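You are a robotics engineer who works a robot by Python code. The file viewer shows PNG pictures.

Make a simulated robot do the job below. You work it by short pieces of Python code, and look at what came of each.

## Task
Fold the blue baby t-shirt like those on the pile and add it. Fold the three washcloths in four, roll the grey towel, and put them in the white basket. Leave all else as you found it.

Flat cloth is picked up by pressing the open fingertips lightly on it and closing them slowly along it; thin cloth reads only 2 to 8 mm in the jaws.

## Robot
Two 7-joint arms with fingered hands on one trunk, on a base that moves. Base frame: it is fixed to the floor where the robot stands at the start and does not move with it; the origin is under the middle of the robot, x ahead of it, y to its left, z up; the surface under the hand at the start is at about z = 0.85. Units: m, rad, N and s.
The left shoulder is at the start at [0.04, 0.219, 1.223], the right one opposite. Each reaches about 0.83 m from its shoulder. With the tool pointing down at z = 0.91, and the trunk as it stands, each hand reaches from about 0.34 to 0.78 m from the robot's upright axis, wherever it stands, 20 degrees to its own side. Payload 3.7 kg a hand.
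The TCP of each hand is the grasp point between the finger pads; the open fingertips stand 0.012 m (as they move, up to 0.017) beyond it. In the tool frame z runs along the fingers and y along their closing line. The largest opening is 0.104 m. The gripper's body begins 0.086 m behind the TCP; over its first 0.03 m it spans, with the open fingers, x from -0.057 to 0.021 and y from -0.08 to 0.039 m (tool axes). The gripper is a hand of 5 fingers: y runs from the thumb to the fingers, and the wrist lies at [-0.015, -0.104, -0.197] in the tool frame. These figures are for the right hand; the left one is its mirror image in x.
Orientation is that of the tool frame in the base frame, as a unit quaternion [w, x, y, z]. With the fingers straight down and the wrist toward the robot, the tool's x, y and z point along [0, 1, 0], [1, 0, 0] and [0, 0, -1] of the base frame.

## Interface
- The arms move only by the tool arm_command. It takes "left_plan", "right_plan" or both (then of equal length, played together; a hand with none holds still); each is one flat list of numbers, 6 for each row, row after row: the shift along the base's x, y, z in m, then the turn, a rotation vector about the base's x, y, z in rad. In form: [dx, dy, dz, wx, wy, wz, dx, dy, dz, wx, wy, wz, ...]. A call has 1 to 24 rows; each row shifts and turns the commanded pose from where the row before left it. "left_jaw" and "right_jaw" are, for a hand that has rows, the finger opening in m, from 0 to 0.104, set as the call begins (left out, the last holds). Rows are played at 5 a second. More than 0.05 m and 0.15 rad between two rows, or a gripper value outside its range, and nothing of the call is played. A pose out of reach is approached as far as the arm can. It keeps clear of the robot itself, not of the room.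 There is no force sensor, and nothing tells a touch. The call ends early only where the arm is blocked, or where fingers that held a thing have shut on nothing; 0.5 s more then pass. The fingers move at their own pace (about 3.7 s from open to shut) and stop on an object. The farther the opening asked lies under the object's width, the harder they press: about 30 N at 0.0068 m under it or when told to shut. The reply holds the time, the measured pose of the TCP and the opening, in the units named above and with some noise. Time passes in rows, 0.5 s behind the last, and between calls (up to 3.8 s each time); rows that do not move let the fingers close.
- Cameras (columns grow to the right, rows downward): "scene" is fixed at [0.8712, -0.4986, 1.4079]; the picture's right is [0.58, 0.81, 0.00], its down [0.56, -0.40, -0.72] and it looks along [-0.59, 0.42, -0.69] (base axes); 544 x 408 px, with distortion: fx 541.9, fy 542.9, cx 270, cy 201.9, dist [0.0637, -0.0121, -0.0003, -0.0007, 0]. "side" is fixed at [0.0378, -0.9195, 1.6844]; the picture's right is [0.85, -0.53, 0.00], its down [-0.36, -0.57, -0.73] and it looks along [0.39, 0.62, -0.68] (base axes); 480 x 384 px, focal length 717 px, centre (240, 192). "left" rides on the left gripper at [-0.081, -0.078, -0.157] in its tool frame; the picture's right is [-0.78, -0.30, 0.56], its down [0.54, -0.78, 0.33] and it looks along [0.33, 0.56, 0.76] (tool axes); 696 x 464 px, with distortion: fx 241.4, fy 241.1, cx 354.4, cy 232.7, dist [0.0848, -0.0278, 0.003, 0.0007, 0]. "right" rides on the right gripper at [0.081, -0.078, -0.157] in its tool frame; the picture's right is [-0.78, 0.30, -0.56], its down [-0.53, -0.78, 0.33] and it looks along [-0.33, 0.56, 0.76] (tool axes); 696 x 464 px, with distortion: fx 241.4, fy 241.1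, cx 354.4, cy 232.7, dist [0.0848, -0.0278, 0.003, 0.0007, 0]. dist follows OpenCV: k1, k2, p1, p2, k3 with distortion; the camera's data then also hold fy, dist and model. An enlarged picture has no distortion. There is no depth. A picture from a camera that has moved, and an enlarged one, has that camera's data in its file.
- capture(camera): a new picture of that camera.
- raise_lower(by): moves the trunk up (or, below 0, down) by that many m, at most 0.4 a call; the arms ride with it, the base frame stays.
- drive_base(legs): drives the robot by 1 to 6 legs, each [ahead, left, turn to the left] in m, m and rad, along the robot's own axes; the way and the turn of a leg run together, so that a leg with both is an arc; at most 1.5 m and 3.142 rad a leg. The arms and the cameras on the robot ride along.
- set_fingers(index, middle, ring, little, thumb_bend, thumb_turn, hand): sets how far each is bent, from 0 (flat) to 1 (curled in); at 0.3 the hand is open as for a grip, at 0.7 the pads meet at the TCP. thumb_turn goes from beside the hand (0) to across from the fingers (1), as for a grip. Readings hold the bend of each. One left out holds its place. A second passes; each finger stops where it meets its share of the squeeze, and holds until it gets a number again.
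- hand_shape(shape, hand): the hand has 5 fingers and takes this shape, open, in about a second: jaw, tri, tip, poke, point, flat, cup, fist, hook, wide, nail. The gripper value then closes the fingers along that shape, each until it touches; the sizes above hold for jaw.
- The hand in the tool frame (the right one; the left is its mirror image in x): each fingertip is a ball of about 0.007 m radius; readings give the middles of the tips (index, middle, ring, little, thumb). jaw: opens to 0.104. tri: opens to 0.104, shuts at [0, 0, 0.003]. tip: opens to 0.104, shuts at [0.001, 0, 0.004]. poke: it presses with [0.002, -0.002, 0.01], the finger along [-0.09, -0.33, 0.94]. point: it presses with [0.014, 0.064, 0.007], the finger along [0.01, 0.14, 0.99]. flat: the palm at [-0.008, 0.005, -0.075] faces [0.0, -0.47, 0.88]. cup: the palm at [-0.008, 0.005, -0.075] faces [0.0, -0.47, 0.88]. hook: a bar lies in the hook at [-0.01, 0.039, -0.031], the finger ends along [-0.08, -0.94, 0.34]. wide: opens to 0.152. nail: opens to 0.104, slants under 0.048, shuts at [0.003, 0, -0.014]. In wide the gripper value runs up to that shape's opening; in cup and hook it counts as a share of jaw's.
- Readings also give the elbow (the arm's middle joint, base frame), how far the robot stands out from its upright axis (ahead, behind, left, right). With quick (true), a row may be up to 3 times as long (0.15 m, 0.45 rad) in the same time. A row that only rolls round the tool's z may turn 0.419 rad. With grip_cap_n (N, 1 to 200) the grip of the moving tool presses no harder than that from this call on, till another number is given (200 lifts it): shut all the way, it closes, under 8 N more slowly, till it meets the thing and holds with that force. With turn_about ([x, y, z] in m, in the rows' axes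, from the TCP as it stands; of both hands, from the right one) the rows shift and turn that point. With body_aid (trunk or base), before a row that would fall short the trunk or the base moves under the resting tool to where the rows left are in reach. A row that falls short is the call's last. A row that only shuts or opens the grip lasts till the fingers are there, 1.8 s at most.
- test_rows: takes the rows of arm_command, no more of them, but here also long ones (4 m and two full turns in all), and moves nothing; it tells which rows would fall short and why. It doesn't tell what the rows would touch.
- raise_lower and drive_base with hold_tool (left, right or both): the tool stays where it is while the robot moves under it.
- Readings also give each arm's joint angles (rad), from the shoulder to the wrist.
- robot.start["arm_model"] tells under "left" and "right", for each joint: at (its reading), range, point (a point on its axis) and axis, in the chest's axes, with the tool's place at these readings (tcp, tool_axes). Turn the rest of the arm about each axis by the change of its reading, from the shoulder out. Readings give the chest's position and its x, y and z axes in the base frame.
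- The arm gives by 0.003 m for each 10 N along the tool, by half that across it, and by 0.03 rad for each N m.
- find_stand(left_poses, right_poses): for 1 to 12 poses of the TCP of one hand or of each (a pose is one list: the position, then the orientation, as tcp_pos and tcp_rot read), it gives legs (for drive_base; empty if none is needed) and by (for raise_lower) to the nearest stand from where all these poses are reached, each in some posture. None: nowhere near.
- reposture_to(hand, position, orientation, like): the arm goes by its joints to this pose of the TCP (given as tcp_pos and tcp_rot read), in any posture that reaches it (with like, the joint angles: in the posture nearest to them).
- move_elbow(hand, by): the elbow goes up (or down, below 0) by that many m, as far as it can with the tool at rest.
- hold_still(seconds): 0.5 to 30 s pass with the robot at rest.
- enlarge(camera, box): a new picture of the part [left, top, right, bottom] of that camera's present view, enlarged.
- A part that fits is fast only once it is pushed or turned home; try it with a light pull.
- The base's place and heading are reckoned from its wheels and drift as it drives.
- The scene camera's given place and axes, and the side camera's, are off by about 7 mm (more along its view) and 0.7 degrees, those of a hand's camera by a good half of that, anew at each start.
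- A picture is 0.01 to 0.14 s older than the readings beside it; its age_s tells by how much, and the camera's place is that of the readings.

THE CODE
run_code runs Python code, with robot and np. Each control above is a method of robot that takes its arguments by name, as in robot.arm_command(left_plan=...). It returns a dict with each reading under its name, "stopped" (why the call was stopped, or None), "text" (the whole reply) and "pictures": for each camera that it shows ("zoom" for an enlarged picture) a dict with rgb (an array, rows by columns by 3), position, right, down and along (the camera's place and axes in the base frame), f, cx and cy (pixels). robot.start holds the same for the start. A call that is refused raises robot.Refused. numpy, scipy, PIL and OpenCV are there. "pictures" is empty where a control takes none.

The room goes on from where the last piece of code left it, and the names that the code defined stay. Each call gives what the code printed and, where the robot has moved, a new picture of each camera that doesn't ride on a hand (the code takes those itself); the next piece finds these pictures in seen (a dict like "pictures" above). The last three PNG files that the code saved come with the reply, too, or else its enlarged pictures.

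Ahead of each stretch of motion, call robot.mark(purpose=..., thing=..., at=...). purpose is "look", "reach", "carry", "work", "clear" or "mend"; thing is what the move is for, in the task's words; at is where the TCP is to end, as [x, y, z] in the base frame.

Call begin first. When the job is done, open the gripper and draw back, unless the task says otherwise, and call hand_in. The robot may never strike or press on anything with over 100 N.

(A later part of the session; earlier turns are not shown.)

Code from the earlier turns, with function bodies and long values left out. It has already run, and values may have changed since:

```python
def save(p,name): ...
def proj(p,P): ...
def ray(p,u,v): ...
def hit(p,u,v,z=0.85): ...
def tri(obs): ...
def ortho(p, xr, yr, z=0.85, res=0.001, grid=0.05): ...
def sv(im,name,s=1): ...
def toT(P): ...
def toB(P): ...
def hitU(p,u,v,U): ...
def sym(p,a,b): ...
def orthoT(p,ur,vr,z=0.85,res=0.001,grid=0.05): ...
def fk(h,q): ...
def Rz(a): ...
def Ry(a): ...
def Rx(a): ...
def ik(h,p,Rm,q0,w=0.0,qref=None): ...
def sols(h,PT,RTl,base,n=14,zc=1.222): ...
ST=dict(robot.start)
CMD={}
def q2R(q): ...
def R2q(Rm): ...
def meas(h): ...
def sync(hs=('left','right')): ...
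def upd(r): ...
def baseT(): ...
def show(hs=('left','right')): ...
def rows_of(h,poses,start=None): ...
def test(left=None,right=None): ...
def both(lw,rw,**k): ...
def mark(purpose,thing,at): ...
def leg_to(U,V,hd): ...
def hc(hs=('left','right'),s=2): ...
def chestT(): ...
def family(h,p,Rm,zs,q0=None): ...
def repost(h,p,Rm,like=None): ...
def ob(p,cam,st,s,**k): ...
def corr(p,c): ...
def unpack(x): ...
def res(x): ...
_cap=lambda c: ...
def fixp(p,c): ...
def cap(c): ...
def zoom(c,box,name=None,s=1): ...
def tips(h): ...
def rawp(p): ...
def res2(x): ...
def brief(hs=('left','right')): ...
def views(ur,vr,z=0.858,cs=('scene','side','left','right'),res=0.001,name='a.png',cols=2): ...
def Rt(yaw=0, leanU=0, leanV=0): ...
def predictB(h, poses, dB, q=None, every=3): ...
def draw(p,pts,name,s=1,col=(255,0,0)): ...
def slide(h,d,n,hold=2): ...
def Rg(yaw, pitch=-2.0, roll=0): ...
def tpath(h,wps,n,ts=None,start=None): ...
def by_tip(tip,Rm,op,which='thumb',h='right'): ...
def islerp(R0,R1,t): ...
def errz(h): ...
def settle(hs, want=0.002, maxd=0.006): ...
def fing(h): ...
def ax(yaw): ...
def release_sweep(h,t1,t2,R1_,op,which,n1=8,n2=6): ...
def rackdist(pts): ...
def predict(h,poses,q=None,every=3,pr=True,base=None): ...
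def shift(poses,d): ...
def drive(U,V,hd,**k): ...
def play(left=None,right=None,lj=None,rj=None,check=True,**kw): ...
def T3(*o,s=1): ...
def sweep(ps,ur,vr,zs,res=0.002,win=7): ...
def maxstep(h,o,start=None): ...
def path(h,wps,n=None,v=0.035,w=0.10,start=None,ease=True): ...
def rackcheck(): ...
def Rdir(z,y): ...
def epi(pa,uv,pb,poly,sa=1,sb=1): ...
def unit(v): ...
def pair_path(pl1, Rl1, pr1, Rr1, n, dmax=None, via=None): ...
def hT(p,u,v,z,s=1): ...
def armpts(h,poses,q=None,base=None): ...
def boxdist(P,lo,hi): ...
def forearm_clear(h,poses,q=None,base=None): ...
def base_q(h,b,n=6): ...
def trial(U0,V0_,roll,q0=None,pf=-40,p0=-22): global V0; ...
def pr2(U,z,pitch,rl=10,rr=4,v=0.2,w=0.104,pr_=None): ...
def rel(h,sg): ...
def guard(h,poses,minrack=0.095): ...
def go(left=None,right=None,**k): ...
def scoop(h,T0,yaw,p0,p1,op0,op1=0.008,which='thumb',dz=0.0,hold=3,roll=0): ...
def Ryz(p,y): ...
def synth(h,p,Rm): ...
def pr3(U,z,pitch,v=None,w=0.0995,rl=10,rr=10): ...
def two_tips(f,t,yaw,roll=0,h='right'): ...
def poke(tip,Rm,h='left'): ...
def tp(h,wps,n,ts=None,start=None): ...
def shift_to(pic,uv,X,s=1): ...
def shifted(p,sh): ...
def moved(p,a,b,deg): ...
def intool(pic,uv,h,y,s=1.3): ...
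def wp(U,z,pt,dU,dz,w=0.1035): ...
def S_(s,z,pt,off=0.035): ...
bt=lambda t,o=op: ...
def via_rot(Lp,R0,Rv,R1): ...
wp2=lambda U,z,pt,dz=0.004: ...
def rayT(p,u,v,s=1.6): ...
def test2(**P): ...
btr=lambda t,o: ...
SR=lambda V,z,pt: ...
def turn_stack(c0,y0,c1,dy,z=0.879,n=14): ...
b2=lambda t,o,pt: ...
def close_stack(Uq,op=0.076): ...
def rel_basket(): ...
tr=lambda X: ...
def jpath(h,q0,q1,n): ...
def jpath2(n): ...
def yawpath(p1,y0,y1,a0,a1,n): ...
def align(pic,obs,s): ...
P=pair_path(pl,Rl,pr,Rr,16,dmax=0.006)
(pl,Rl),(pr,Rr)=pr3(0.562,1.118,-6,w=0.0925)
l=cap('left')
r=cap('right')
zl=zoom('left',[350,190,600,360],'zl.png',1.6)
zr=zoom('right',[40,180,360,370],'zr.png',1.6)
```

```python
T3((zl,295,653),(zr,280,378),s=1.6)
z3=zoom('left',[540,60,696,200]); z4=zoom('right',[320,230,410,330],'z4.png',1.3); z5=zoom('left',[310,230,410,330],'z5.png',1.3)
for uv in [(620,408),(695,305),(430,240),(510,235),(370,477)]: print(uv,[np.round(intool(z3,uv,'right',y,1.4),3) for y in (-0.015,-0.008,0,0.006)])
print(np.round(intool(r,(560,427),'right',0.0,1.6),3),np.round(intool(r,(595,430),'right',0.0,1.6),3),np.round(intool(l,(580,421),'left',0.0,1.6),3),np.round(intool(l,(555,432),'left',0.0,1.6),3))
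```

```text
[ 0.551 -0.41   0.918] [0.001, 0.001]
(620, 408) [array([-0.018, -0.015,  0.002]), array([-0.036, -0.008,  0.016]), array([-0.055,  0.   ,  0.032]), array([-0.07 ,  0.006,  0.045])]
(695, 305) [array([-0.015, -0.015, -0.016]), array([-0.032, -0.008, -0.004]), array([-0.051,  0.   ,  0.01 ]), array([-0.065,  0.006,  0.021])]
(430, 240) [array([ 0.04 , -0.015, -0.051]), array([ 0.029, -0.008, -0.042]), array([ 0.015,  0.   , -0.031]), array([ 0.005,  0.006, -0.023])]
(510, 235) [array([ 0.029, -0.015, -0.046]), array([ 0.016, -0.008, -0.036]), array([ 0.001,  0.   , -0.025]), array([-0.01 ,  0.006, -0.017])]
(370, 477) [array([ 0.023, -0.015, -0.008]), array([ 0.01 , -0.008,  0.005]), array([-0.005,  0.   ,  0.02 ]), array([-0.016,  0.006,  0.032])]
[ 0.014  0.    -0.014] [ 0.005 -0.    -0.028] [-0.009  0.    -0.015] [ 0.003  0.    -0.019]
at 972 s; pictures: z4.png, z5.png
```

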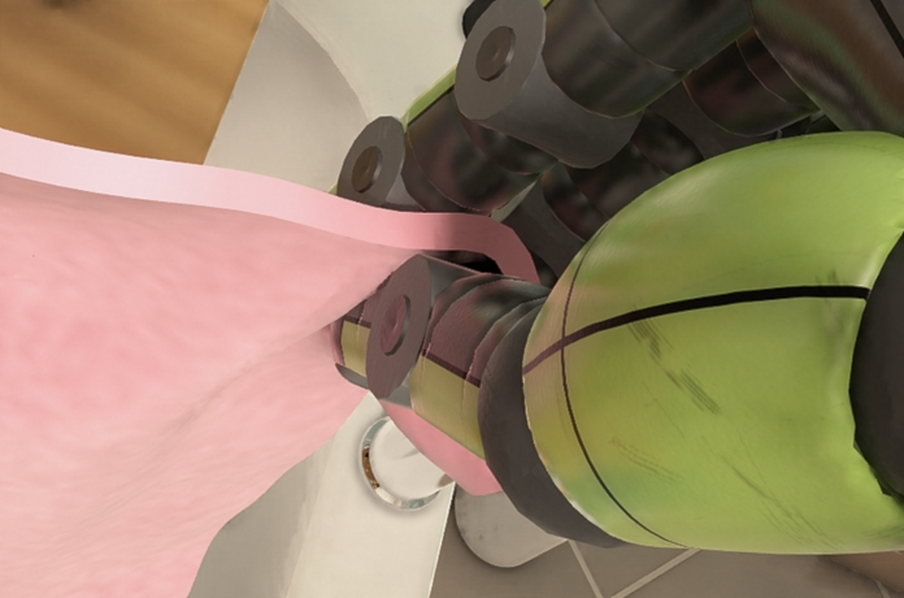

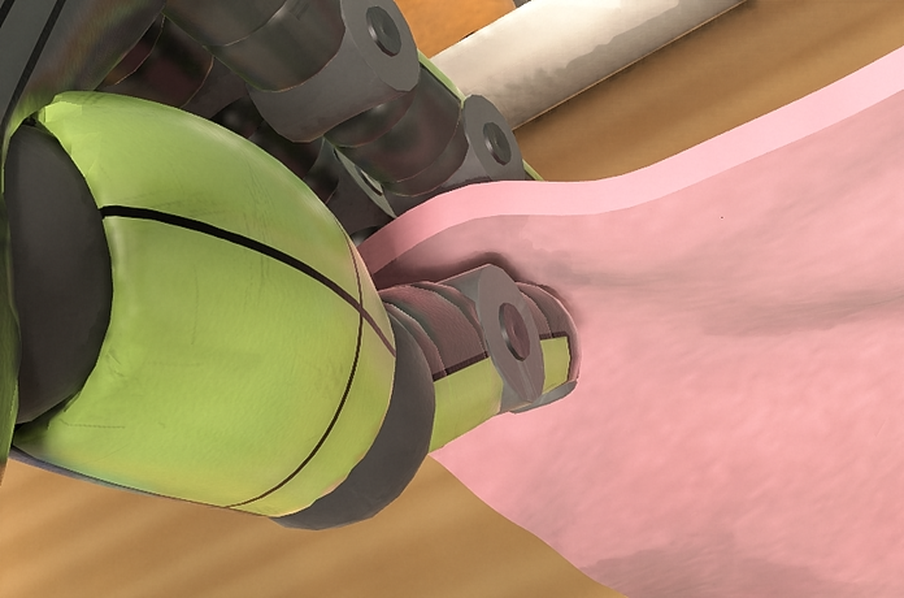

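```python
V0=-0.527;Un=0.575;w=0.0942
def yw(W_,a): return (W_[0],(W_[1][0],Rz(a)@W_[1][1]))
W=[yw(wp(0.572,1.095,-9,0,-0.004,w),-8),yw(wp(0.598,1.07,-13,-0.001,-0.005,w),-10),yw(wp(Un+.064,1.036,-18,-0.002,-0.006,w),-7),yw(wp(Un+.112,0.990,-22,-0.002,-0.006,w),-2)]
Lp=tp('left',[x[0] for x in W],14);Rp=tp('right',[x[1] for x in W],14)
W2=[wp(Un+.12,0.955,-26,0.002,-0.005,w),wp(Un+.095,0.938,-30,0.005,-0.004,w),wp(Un+.055,0.912,-34,0.007,-0.002,w),wp(Un+.035,0.882,-36,0.007,0,w)]
Rp2=tp('right',[x[1] for x in W2],12,start=Rp[-1])
q=predict('right',Rp+Rp2,every=5)
RW=[([0.598,-0.648,0.905],Rg(2,-33,9)),([0.598,-0.678,0.925],Rg(16,-17,5)),([0.628,-0.70,0.925],Rg(48,-8)),([0.635,-0.695,0.90],Rg(78,-18)),by_tip([0.636,-0.682,0.851],Rg(91,-37),0.047)]
predict('right',tp('right',RW,20,ts=[0.5,1.6,3.1,4.5,5.6],start=Rp2[-1]),q=q,every=4)
```

```text
0 [ 0.567 -0.619  1.113] elb [ 0.306 -0.925  1.297] q [ 2.27  1.22 -2.03  2.44  1.16 -1.15  1.42] e 0.0000
5 [ 0.591 -0.621  1.075] elb [ 0.335 -0.914  1.292] q [ 2.12  1.14 -2.1   2.46  0.81 -1.2   1.72] e 0.0000
10 [ 0.655 -0.621  1.017] elb [ 0.368 -0.902  1.264] q [ 1.87  1.06 -2.16  2.27  0.37 -1.02  1.84] e 0.0000
15 [ 0.699 -0.621  0.964] elb [ 0.389 -0.891  1.231] q [ 1.67  1.   -2.15  2.06  0.06 -0.84  1.95] e 0.0000
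20 [ 0.664 -0.621  0.925] elb [ 0.375 -0.898  1.19 ] q [ 1.43  1.04 -2.14  2.12 -0.37 -0.98  2.14] e 0.0000
25 [ 0.621 -0.621  0.882] elb [ 0.368 -0.896  1.155] q [ 1.24  1.03 -2.19  2.12 -0.67 -1.15  2.27] e 0.0000
right rack 0.929 worst err 0.0000 lowest elbow over board 1.16 end elb [ 0.368 -0.896  1.155] q [ 1.24  1.03 -2.19  2.12 -0.67 -1.15  2.27]
0 [ 0.61  -0.632  0.892] elb [ 0.352 -0.908  1.165] q [ 1.26  1.1  -2.2   2.17 -0.68 -1.11  2.25] e 0.0000
4 [ 0.598 -0.669  0.921] elb [ 0.291 -0.938  1.213] q [ 1.59  1.34 -2.27  2.24 -0.26 -0.65  1.88] e 0.0000
8 [ 0.615 -0.694  0.925] elb [ 0.306 -0.932  1.254] q [ 2.    1.27 -2.54  2.01  1.01 -0.21  0.51] e 0.0004
12 [ 0.633 -0.699  0.916] elb [ 0.335 -0.922  1.207] q [ 1.48  1.2  -1.91  1.59  2.46 -0.69 -1.3 ] e 0.0000
16 [ 0.635 -0.685  0.889] elb [ 0.373 -0.894  1.161] q [ 1.23  1.03 -1.72  1.21  2.78 -1.1  -1.9 ] e 0.0000
19 [ 0.636 -0.659  0.872] elb [ 0.396 -0.856  1.107] q [ 1.01  0.84 -1.49  0.9   2.83 -1.4  -2.04] e 0.0000
right rack 0.929 worst err 0.0004 lowest elbow over board 1.11 end elb [ 0.396 -0.856  1.107] q [ 1.01  0.84 -1.49  0.9   2.83 -1.4  -2.04]
at 972 s; pictures: none, as the robot has not moved
```

```python
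upd(robot.move_elbow(hand='right',by=-0.11));print(ST['right_joint angles'],toT(ST['right_elbow']))
mark('work','pink washcloth: first fold',W[-1][1][0])
go(left=Lp,right=Rp)
l1=cap('left'); r1=cap('right')
o1=orthoT(l1,(0.53,0.80),(-0.70,-0.36),z=0.859); o2=orthoT(r1,(0.53,0.80),(-0.70,-0.36),z=0.861)
sv(np.hstack([np.array(o1),np.array(o2)]),'o.png',1.8)
sv(l1['rgb'],'l1.png',1.6); sv(r1['rgb'],'r1.png',1.6)
```

```text
[1.264, 1.182, -0.885, 2.429, 1.154, -1.489, 1.211] [ 0.335 -0.922  1.196]
left rack 0.507 pile 0.235 board 0.276 end elb [ 0.5  -0.1   1.19] q [ 1.47  0.37 -1.78  1.93  0.32 -1.34  1.86]
right rack 0.929 pile 0.503 board 0.272 end elb [ 0.34 -0.9   1.13] q [ 0.91  1.06 -1.15  2.12  0.31 -0.99  1.35]
at 978 s; pictures: scene, side, o.png, l1.png, r1.png
```

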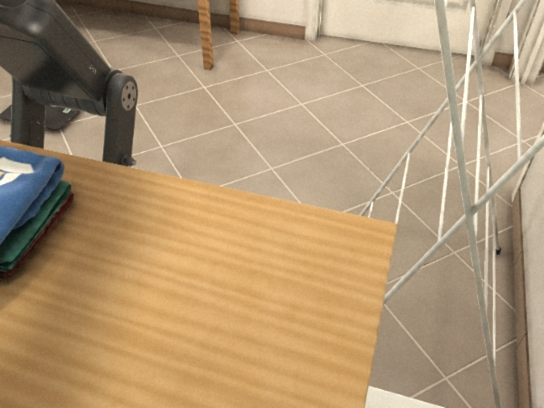

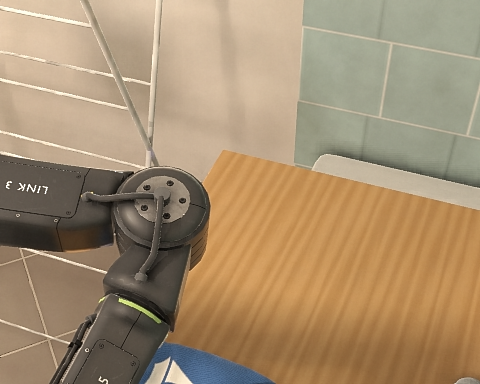

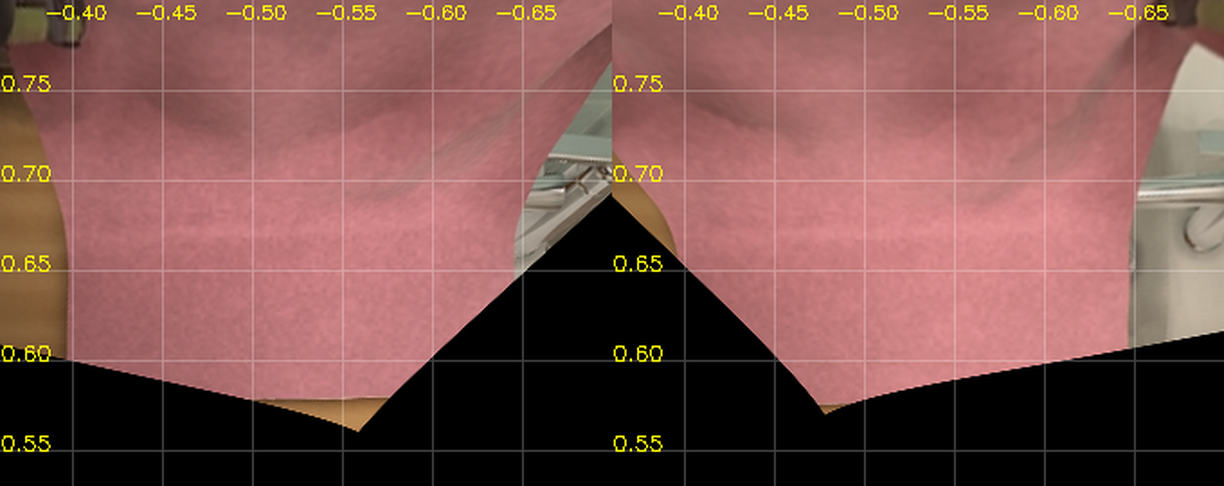

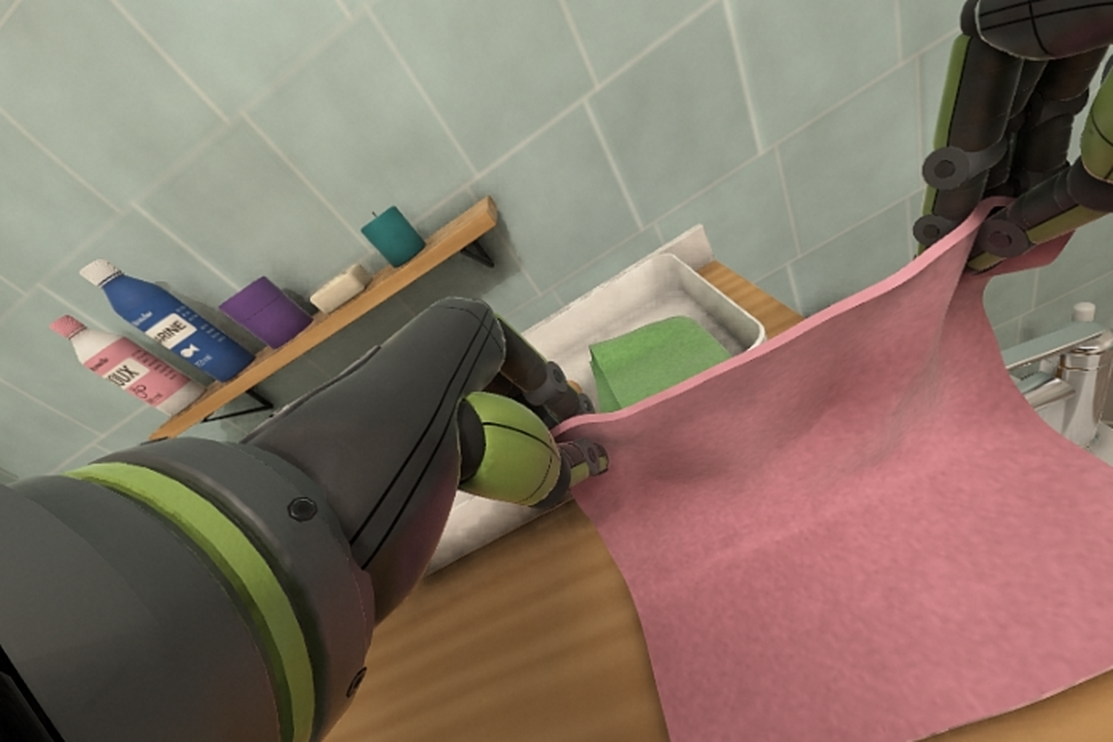

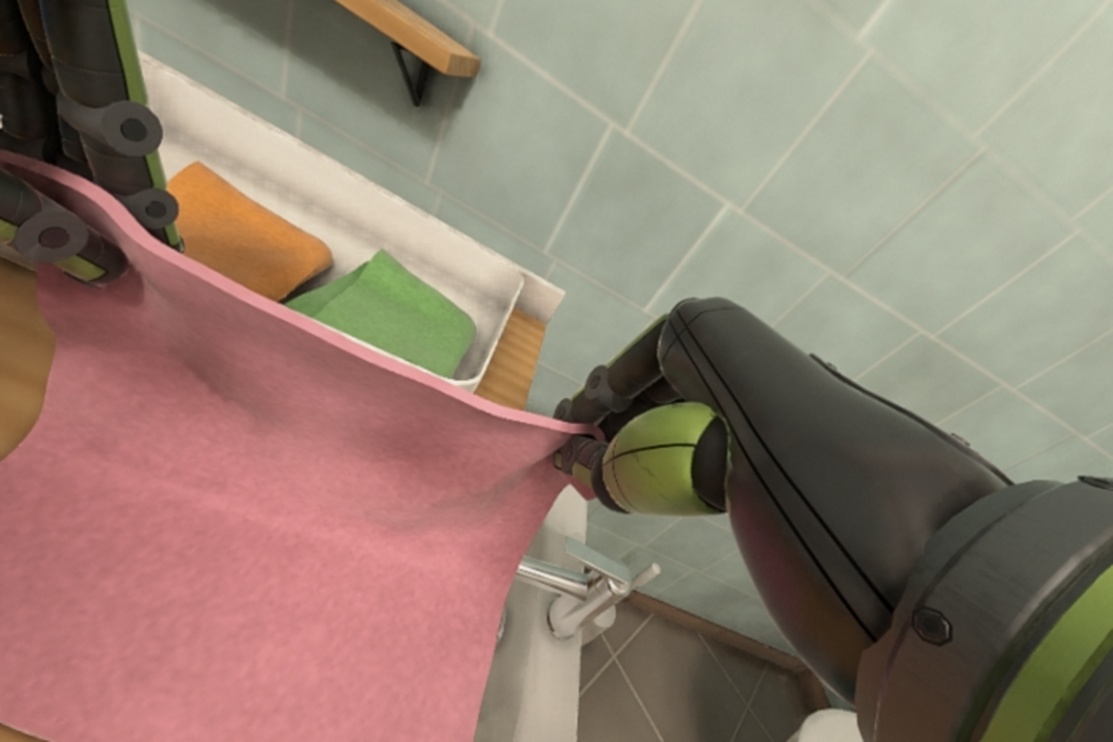

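```python
Un=0.575
W=[wp(Un+.118,0.957,-26,0.001,-0.005,w),wp(Un+.094,0.941,-30,0.003,-0.004,w),wp(Un+.054,0.914,-34,0.004,-0.002,w)]
go(left=tp('left',[x[0] for x in W],11),right=tp('right',[x[1] for x in W],11))
l1=cap('left'); r1=cap('right')
o1=orthoT(l1,(0.50,0.78),(-0.70,-0.36),z=0.859); o2=orthoT(r1,(0.50,0.78),(-0.70,-0.36),z=0.861)
sv(np.hstack([np.array(o1),np.array(o2)]),'o.png',1.9)
sv(l1['rgb'],'l1.png',1.6); sv(r1['rgb'],'r1.png',1.6)
print(meas('left')[0],meas('right')[0])
```

```text
left rack 0.513 pile 0.146 board 0.162 end elb [ 0.49 -0.11  1.11] q [ 1.24  0.31 -1.99  1.99 -0.19 -1.57  2.05]
right rack 0.929 pile 0.478 board 0.166 end elb [ 0.28 -0.91  1.08] q [ 0.46  1.1  -1.12  2.17 -0.45 -0.86  1.72]
[ 0.628 -0.433  0.914] [ 0.637 -0.622  0.913]
at 981 s; pictures: scene, side, o.png, l1.png, r1.png
```

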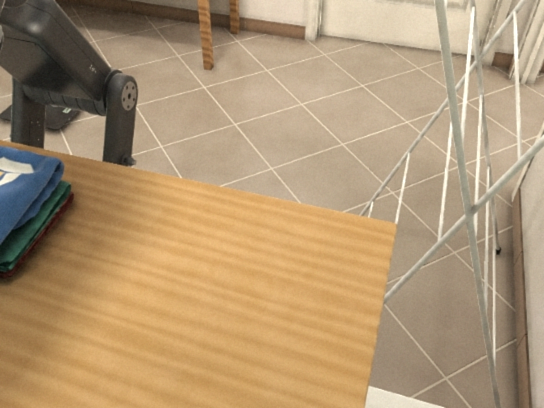

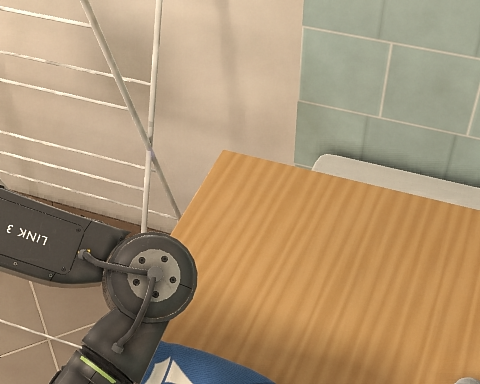

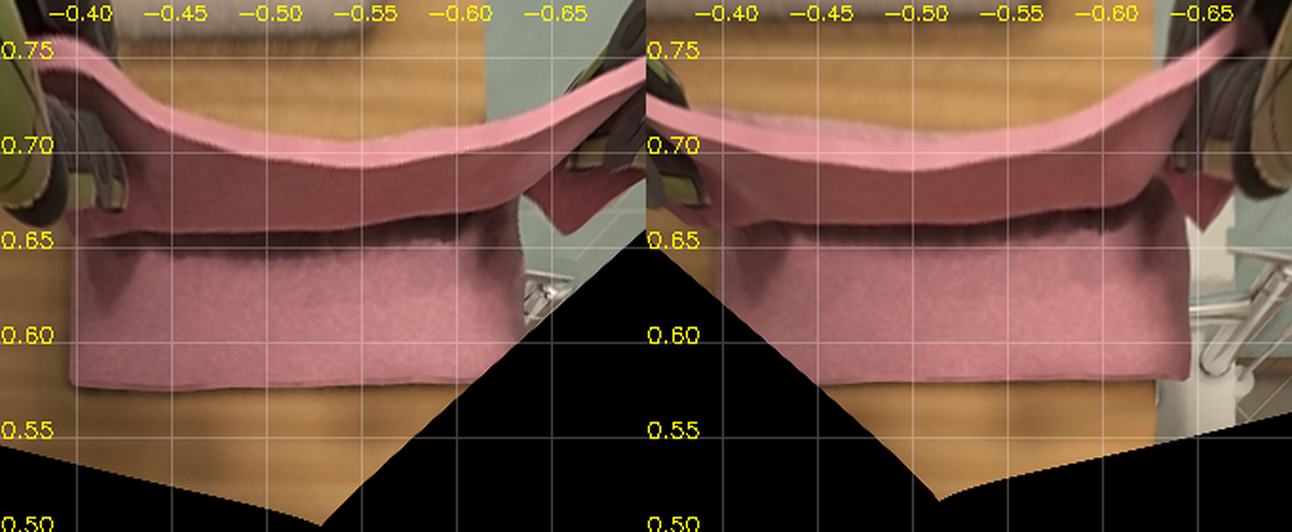

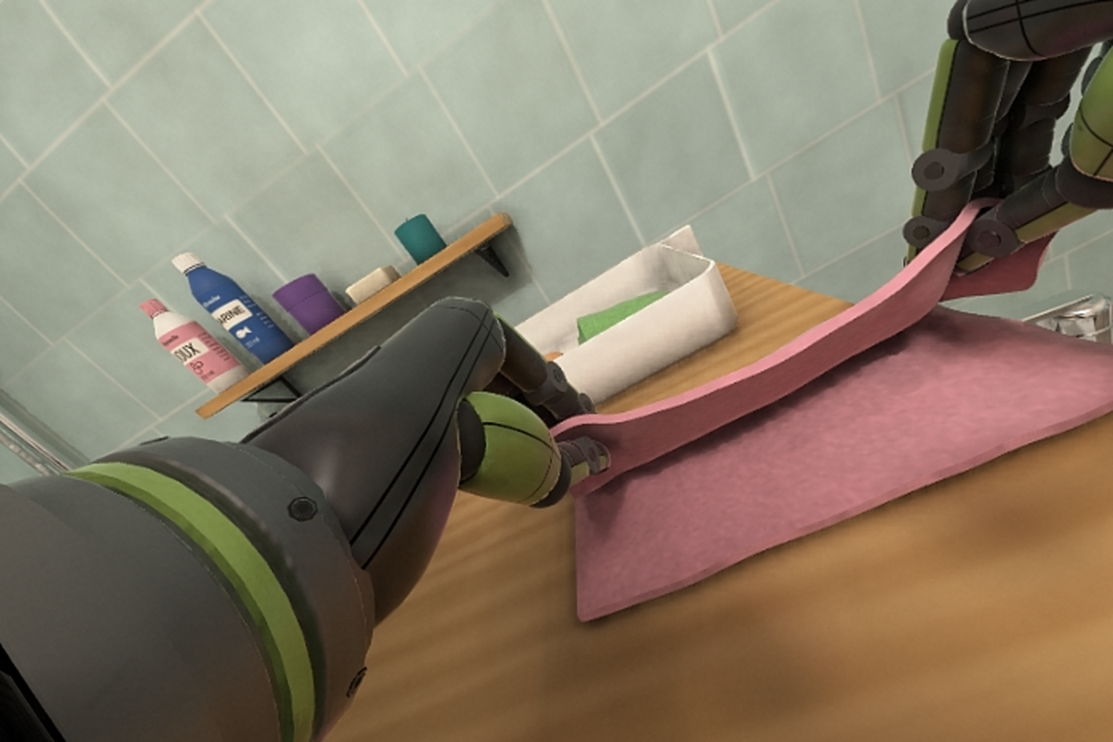

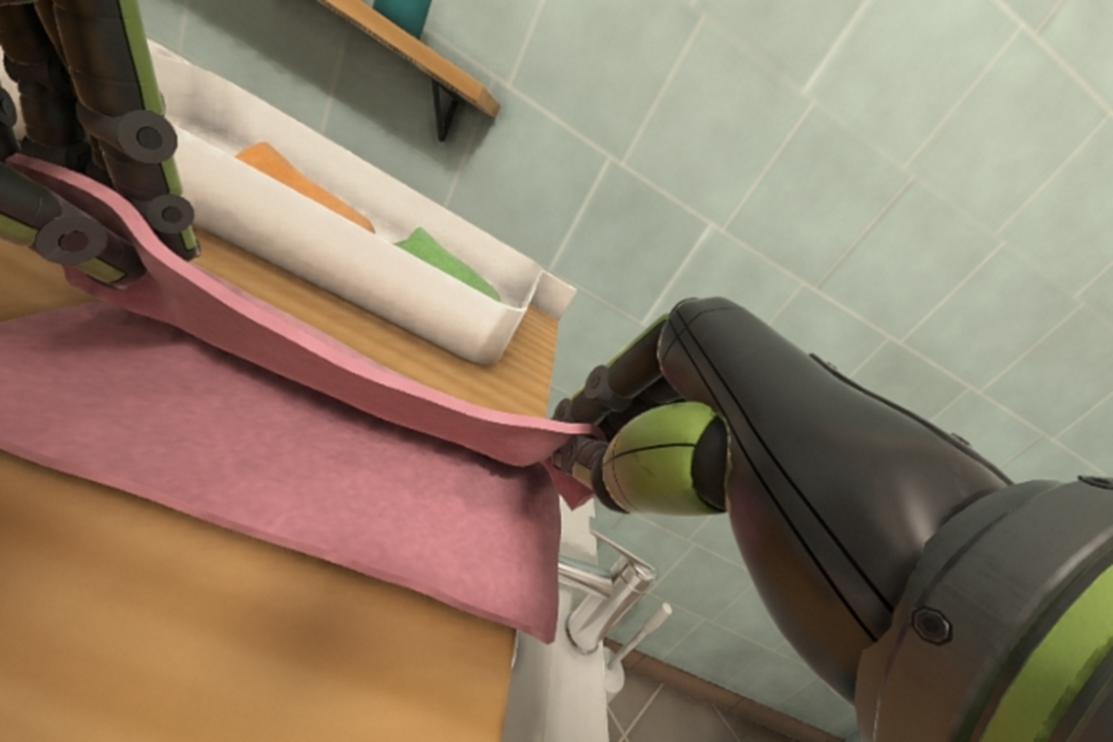

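```python
Lf=(np.array([0.616,-0.426,0.882]),Rg(0,-36,-10)); Rf=(np.array([0.619,-0.614,0.884]),Rg(0,-36,10))
go(left=path('left',[Lf],n=5),right=path('right',[Rf],n=5))
mark('clear','pink washcloth',Rf[0]+[-0.03,0,0.02])
def rel2(h,sg):
    p,Rm=CMD[h]
    return [(p+np.array(d),Rm) for d in [(0,0,0.001),(0,0,0.002),(-0.001,0,0.003),(-0.003,0.001*sg,0.004),(-0.010,0.003*sg,0.005),(-0.022,0.006*sg,0.007),(-0.036,0.009*sg,0.012)]]
go(left=rel2('left',1),right=rel2('right',-1),lj=0.03,rj=0.03)
l1=cap('left'); r1=cap('right')
sv(l1['rgb'],'l1.png',1.6); sv(r1['rgb'],'r1.png',1.6)
print(meas('left')[0],meas('right')[0],toT(ST['right_elbow']),ST['right_joint angles'])
```

```text
left rack 0.516 pile 0.118 board 0.123 end elb [ 0.48 -0.12  1.09] q [ 1.17  0.3  -2.07  1.94 -0.31 -1.6   2.12]
right rack 0.929 pile 0.466 board 0.130 end elb [ 0.27 -0.9   1.07] q [ 0.37  1.06 -1.14  2.13 -0.65 -0.88  1.82]
left rack 0.516 pile 0.118 board 0.124 end elb [ 0.48 -0.11  1.09] q [ 1.15  0.32 -2.09  2.07 -0.34 -1.71  2.1 ]
right rack 0.928 pile 0.466 board 0.131 end elb [ 0.25 -0.91  1.09] q [ 0.29  1.15 -1.14  2.25 -0.72 -0.93  1.87]
[ 0.579 -0.416  0.894] [ 0.582 -0.623  0.897] [ 0.251 -0.916  1.085] [0.279, 1.148, -1.127, 2.262, -0.703, -0.937, 1.855]
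at 984 s; pictures: scene, side, l1.png, r1.png
```

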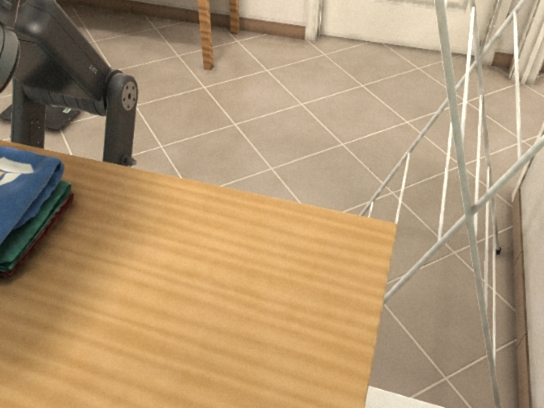

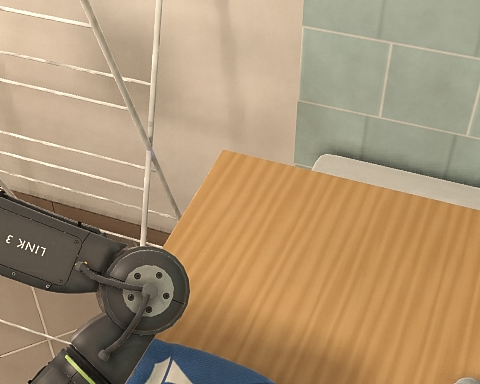

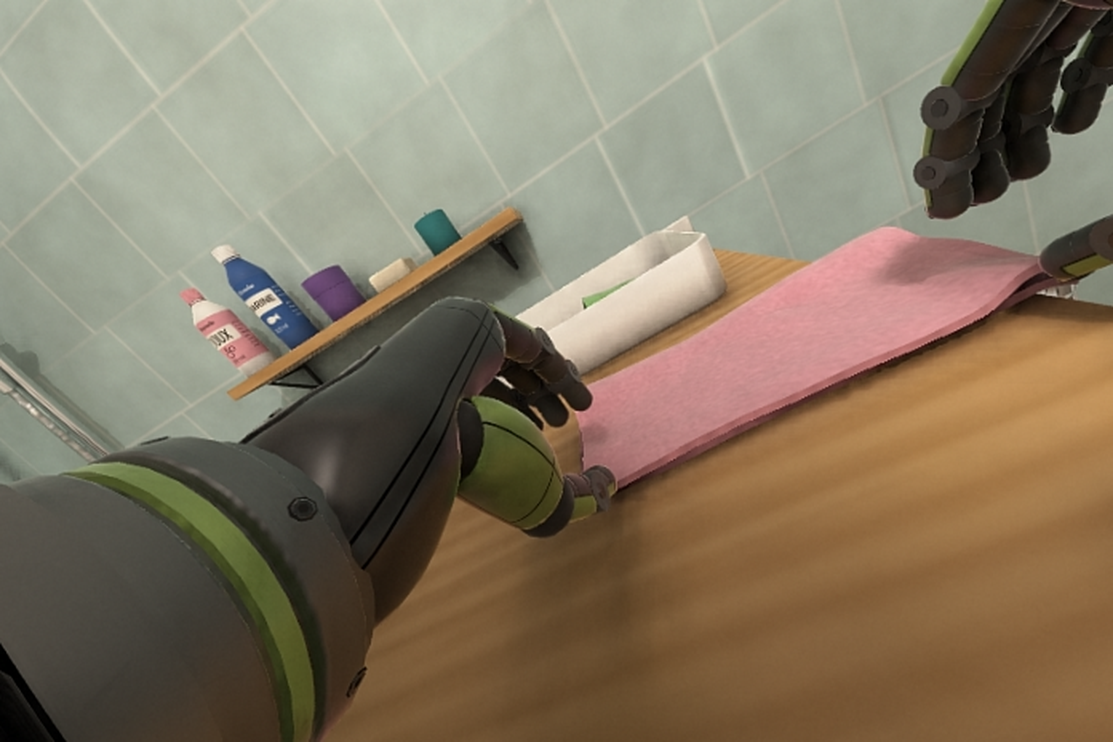

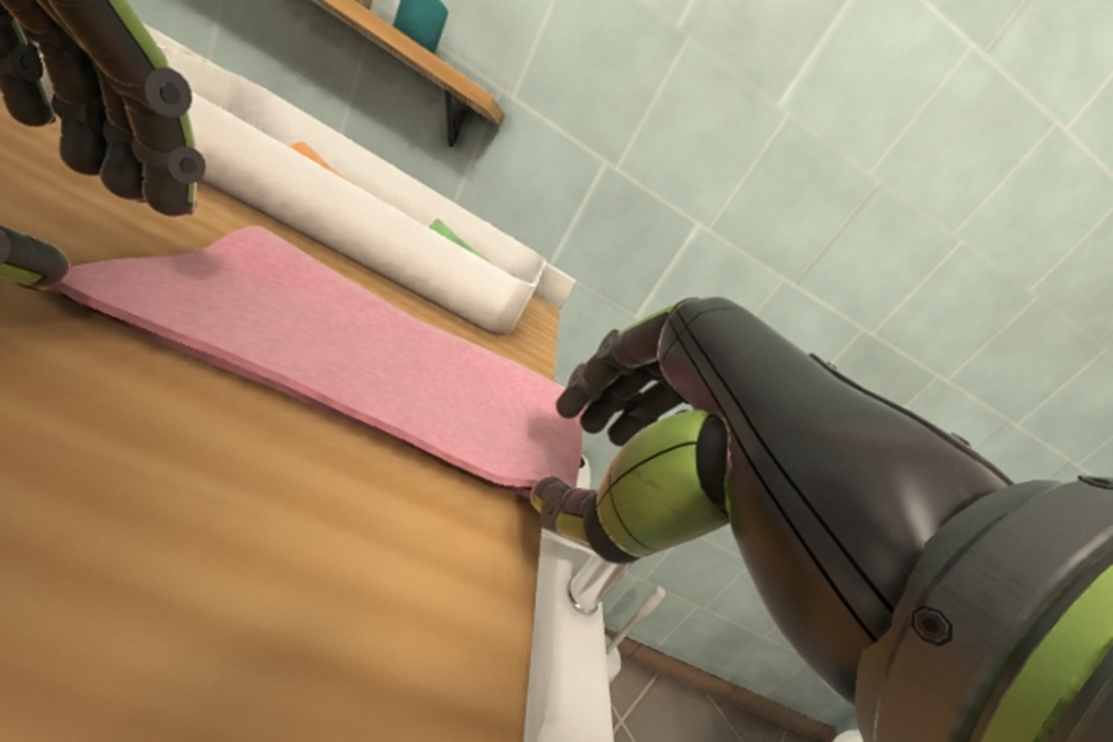

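```python
RW=[([0.573,-0.640,0.903],Rg(2,-33,9)),([0.585,-0.676,0.925],Rg(16,-17,5)),([0.616,-0.70,0.925],Rg(48,-8)),([0.622,-0.695,0.90],Rg(78,-18)),by_tip([0.622,-0.680,0.850],Rg(91,-37),0.047)]
LW=[([0.570,-0.408,0.906],Rg(0,-34,-10)),([0.578,-0.385,0.945],Rg(-4,-24,-11)),([0.62,-0.335,0.995],Rg(-20,-12,-14)),([0.66,-0.30,1.01],Rg(-35,-8,-15))]
Rp=tp('right',RW,20,ts=[0.5,1.6,3.1,4.5,5.6]); Lp=tp('left',LW,len(Rp),ts=[0.5,1.6,3.4,5.6]);print(len(Rp))
mark('reach','pink washcloth: its right end',RW[-1][0])
go(left=Lp,right=Rp,rj=0.047);print(ST['right_joint angles'])
l1=cap('left'); r1=cap('right')
o1=orthoT(l1,(0.52,0.78),(-0.70,-0.36),z=0.864); o2=orthoT(r1,(0.52,0.78),(-0.70,-0.36),z=0.866)
sv(np.hstack([np.array(o1),np.array(o2)]),'o.png',1.9)
zl=zoom('left',[380,150,640,380],'zl.png',1.3); zr2=zoom('right',[270,220,410,325],'zr.png',1.5)
```

```text
20
left rack 0.392 pile 0.122 board 0.141 end elb [0.41 0.03 1.3 ] q [ 1.96  0.83 -2.24  1.87  1.67 -0.33  0.42]
right rack 0.929 pile 0.487 board 0.152 end elb [ 0.36 -0.86  1.07] q [ 0.74  0.83 -0.94  0.99  2.46 -1.45 -1.87]
[0.78, 0.859, -1.045, 1.005, 2.543, -1.422, -1.895]
at 990 s; pictures: scene, side, o.png, zl.png, zr.png
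```

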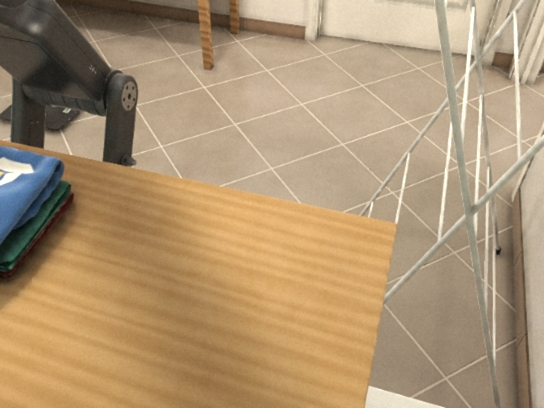

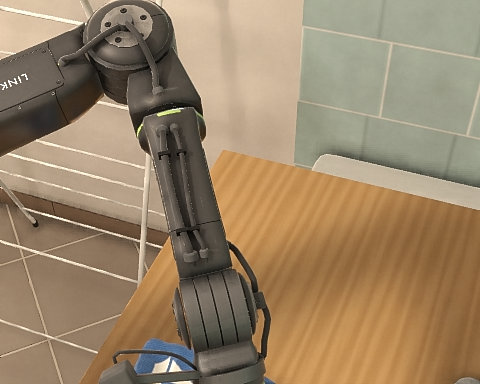

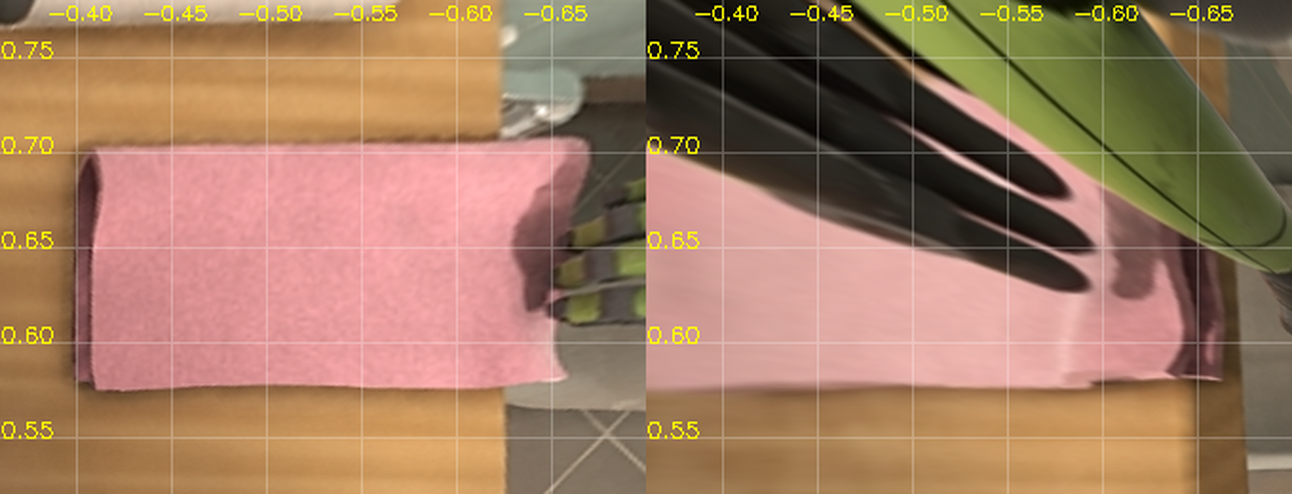

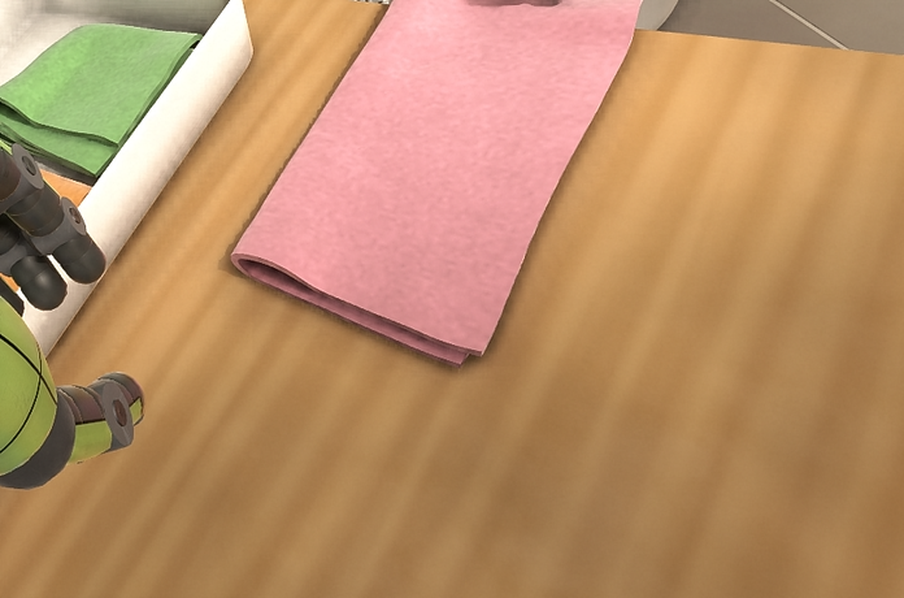

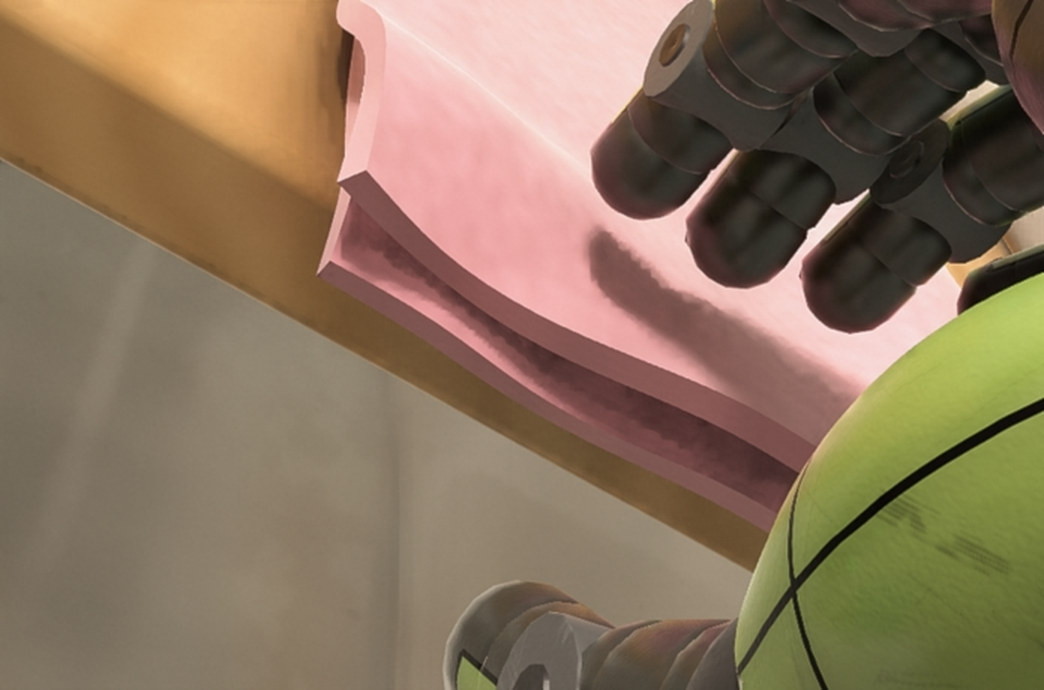

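```python
for uv in [(320,272),(450,362),(560,430),(700,495)]:
    o_,d=rayT(zr2,*uv,s=1.5); print('lower',uv,[np.round(o_+d*(V-o_[1])/d[1],3) for V in (-0.643,-0.648)])
YW=90.5;Rc=Rg(YW,-37,0);op=0.047;Ut=0.622
btr=lambda t,o:by_tip(t,Rc,o,'thumb','right')
go(right=tp('right',[btr([Ut,-0.662,0.843],op),btr([Ut,-0.6395,0.846],op)],5));brief(['right'])
z1=zoom('right',[260,210,420,350])
rows=[]
for i in range(7):
    o_=max(op-0.0056*(i+1),0.008);rows.append(btr([Ut,-0.6395+0.0005*i,0.888-(o_+0.015)*0.602],o_))
play(right=rows+[rows[-1]]*2,rj=0.0);brief(['right'])
z2=zoom('right',[260,210,420,350]);sv(np.vstack([z1['rgb'],z2['rgb']]),'c.png',1.2);zl=zoom('left',[450,40,650,200],'zl.png',1.3)
```

```text
lower (320, 272) [array([ 0.586, -0.643,  0.856]), array([ 0.585, -0.648,  0.858])]
lower (450, 362) [array([ 0.607, -0.643,  0.854]), array([ 0.605, -0.648,  0.857])]
lower (560, 430) [array([ 0.626, -0.643,  0.854]), array([ 0.623, -0.648,  0.857])]
lower (700, 495) [array([ 0.648, -0.643,  0.856]), array([ 0.645, -0.648,  0.859])]
right rack 0.928 pile 0.620 board 0.222 end elb [ 0.37 -0.86  1.07] q [ 0.76  0.83 -1.06  1.1   2.53 -1.3  -1.86]
right cmd [0.6218, -0.6165, 0.8671] err [-0.1 -0.7  0.8] rot [0.4 0.3 0. ] open 0.0465 tipz [0.8844, 0.883, 0.8869, 0.8975, 0.8464] [0.52, 0.52, 0.52, 0.52, 0.52, 1.0]
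right cmd [0.6219, -0.6291, 0.8835] err [-0.8 -1.3  0.7] rot [0.2 0.2 0.1] open 0.0144 tipz [0.8928, 0.8824, 0.8886, 0.8978, 0.8758] [0.62, 0.71, 0.7, 0.71, 0.62, 1.0]
at 993 s; pictures: scene, side, c.png, zl.png
```

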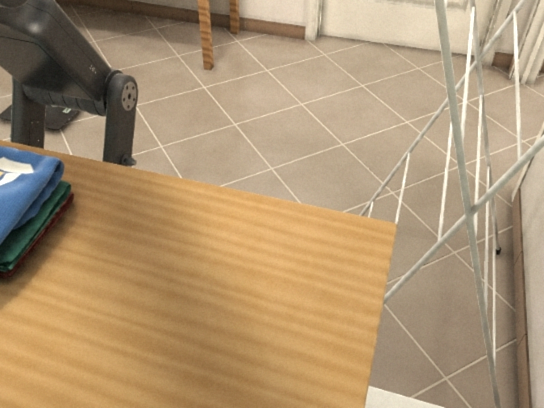

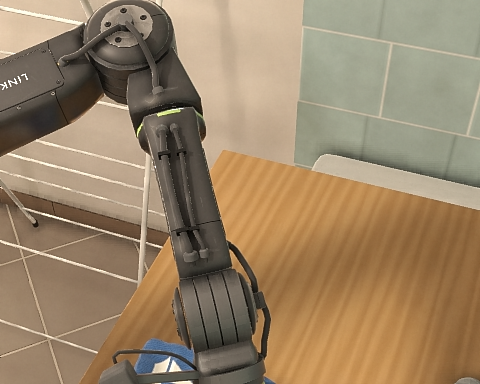

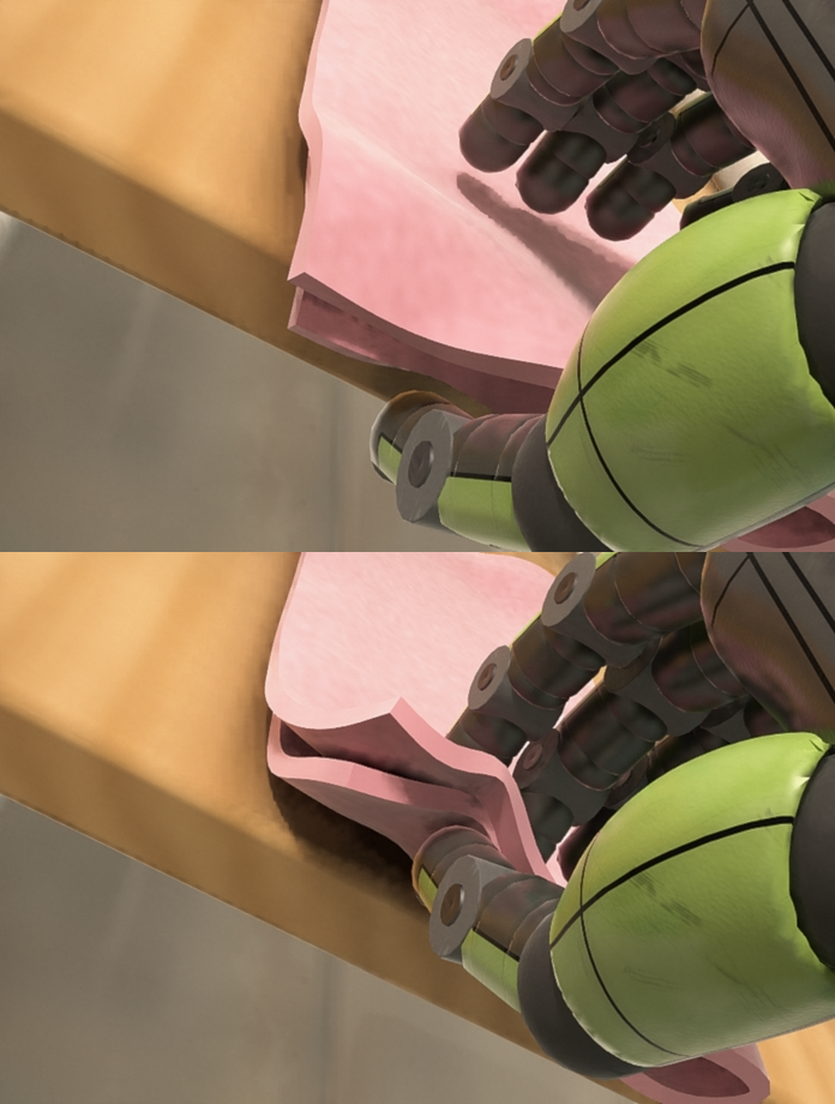

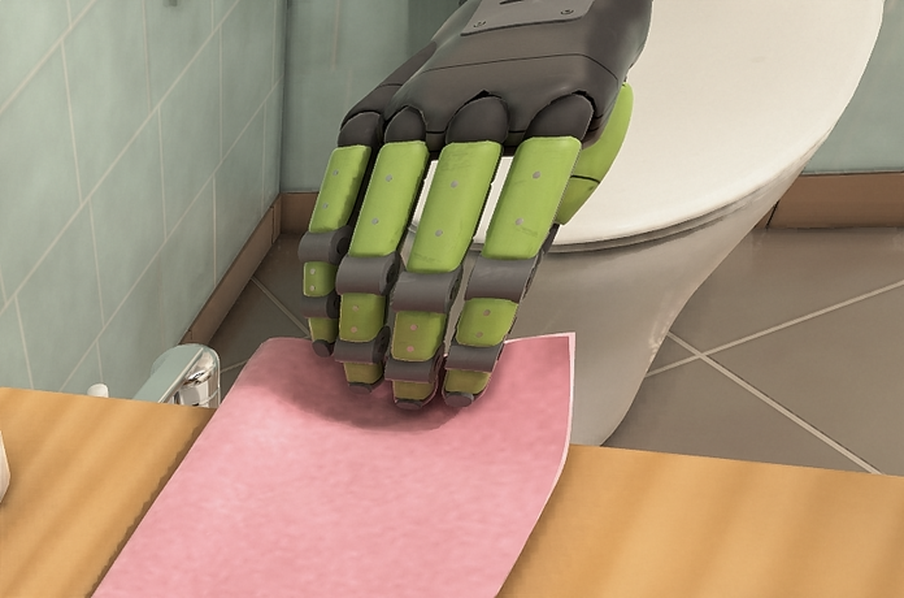

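```python
SR=lambda V,z,pt:(np.array([0.622-(V+0.629)*0.012,V,z]),Rg(YW,pt))
mark('work','pink washcloth: second fold',[0.62,-0.424,0.889])
arc=[SR(-0.608,0.922,-26),SR(-0.570,0.956,-13),SR(-0.519,0.968,1),SR(-0.472,0.951,14),SR(-0.440,0.921,24)]
go(right=tp('right',arc,14));brief(['right'])
l=cap('left');r=cap('right');zr=zoom('right',[150,150,450,460],'zr.png',1.3);zl=zoom('left',[400,80,660,330],'zl.png',1.3)
sv(np.hstack([orthoT(l,(0.5,0.8),(-0.64,-0.30),z=0.862),orthoT(r,(0.5,0.8),(-0.64,-0.30),z=0.866)]),'a.png',1.7)
```

```text
right rack 0.928 pile 0.334 board 0.245 end elb [ 0.5  -0.72  1.17] q [ 1.38  0.34 -1.56  1.5   1.49 -1.3  -0.42]
right cmd [0.6197, -0.44, 0.921] err [-0.5 -0.8  1.4] rot [ 0.3  0.  -0.4] open 0.0018 tipz [0.915, 0.9171, 0.9227, 0.9335, 0.9232] [0.67, 0.71, 0.72, 0.72, 0.68, 1.0]
at 997 s; pictures: scene, side, zr.png, zl.png, a.png
```

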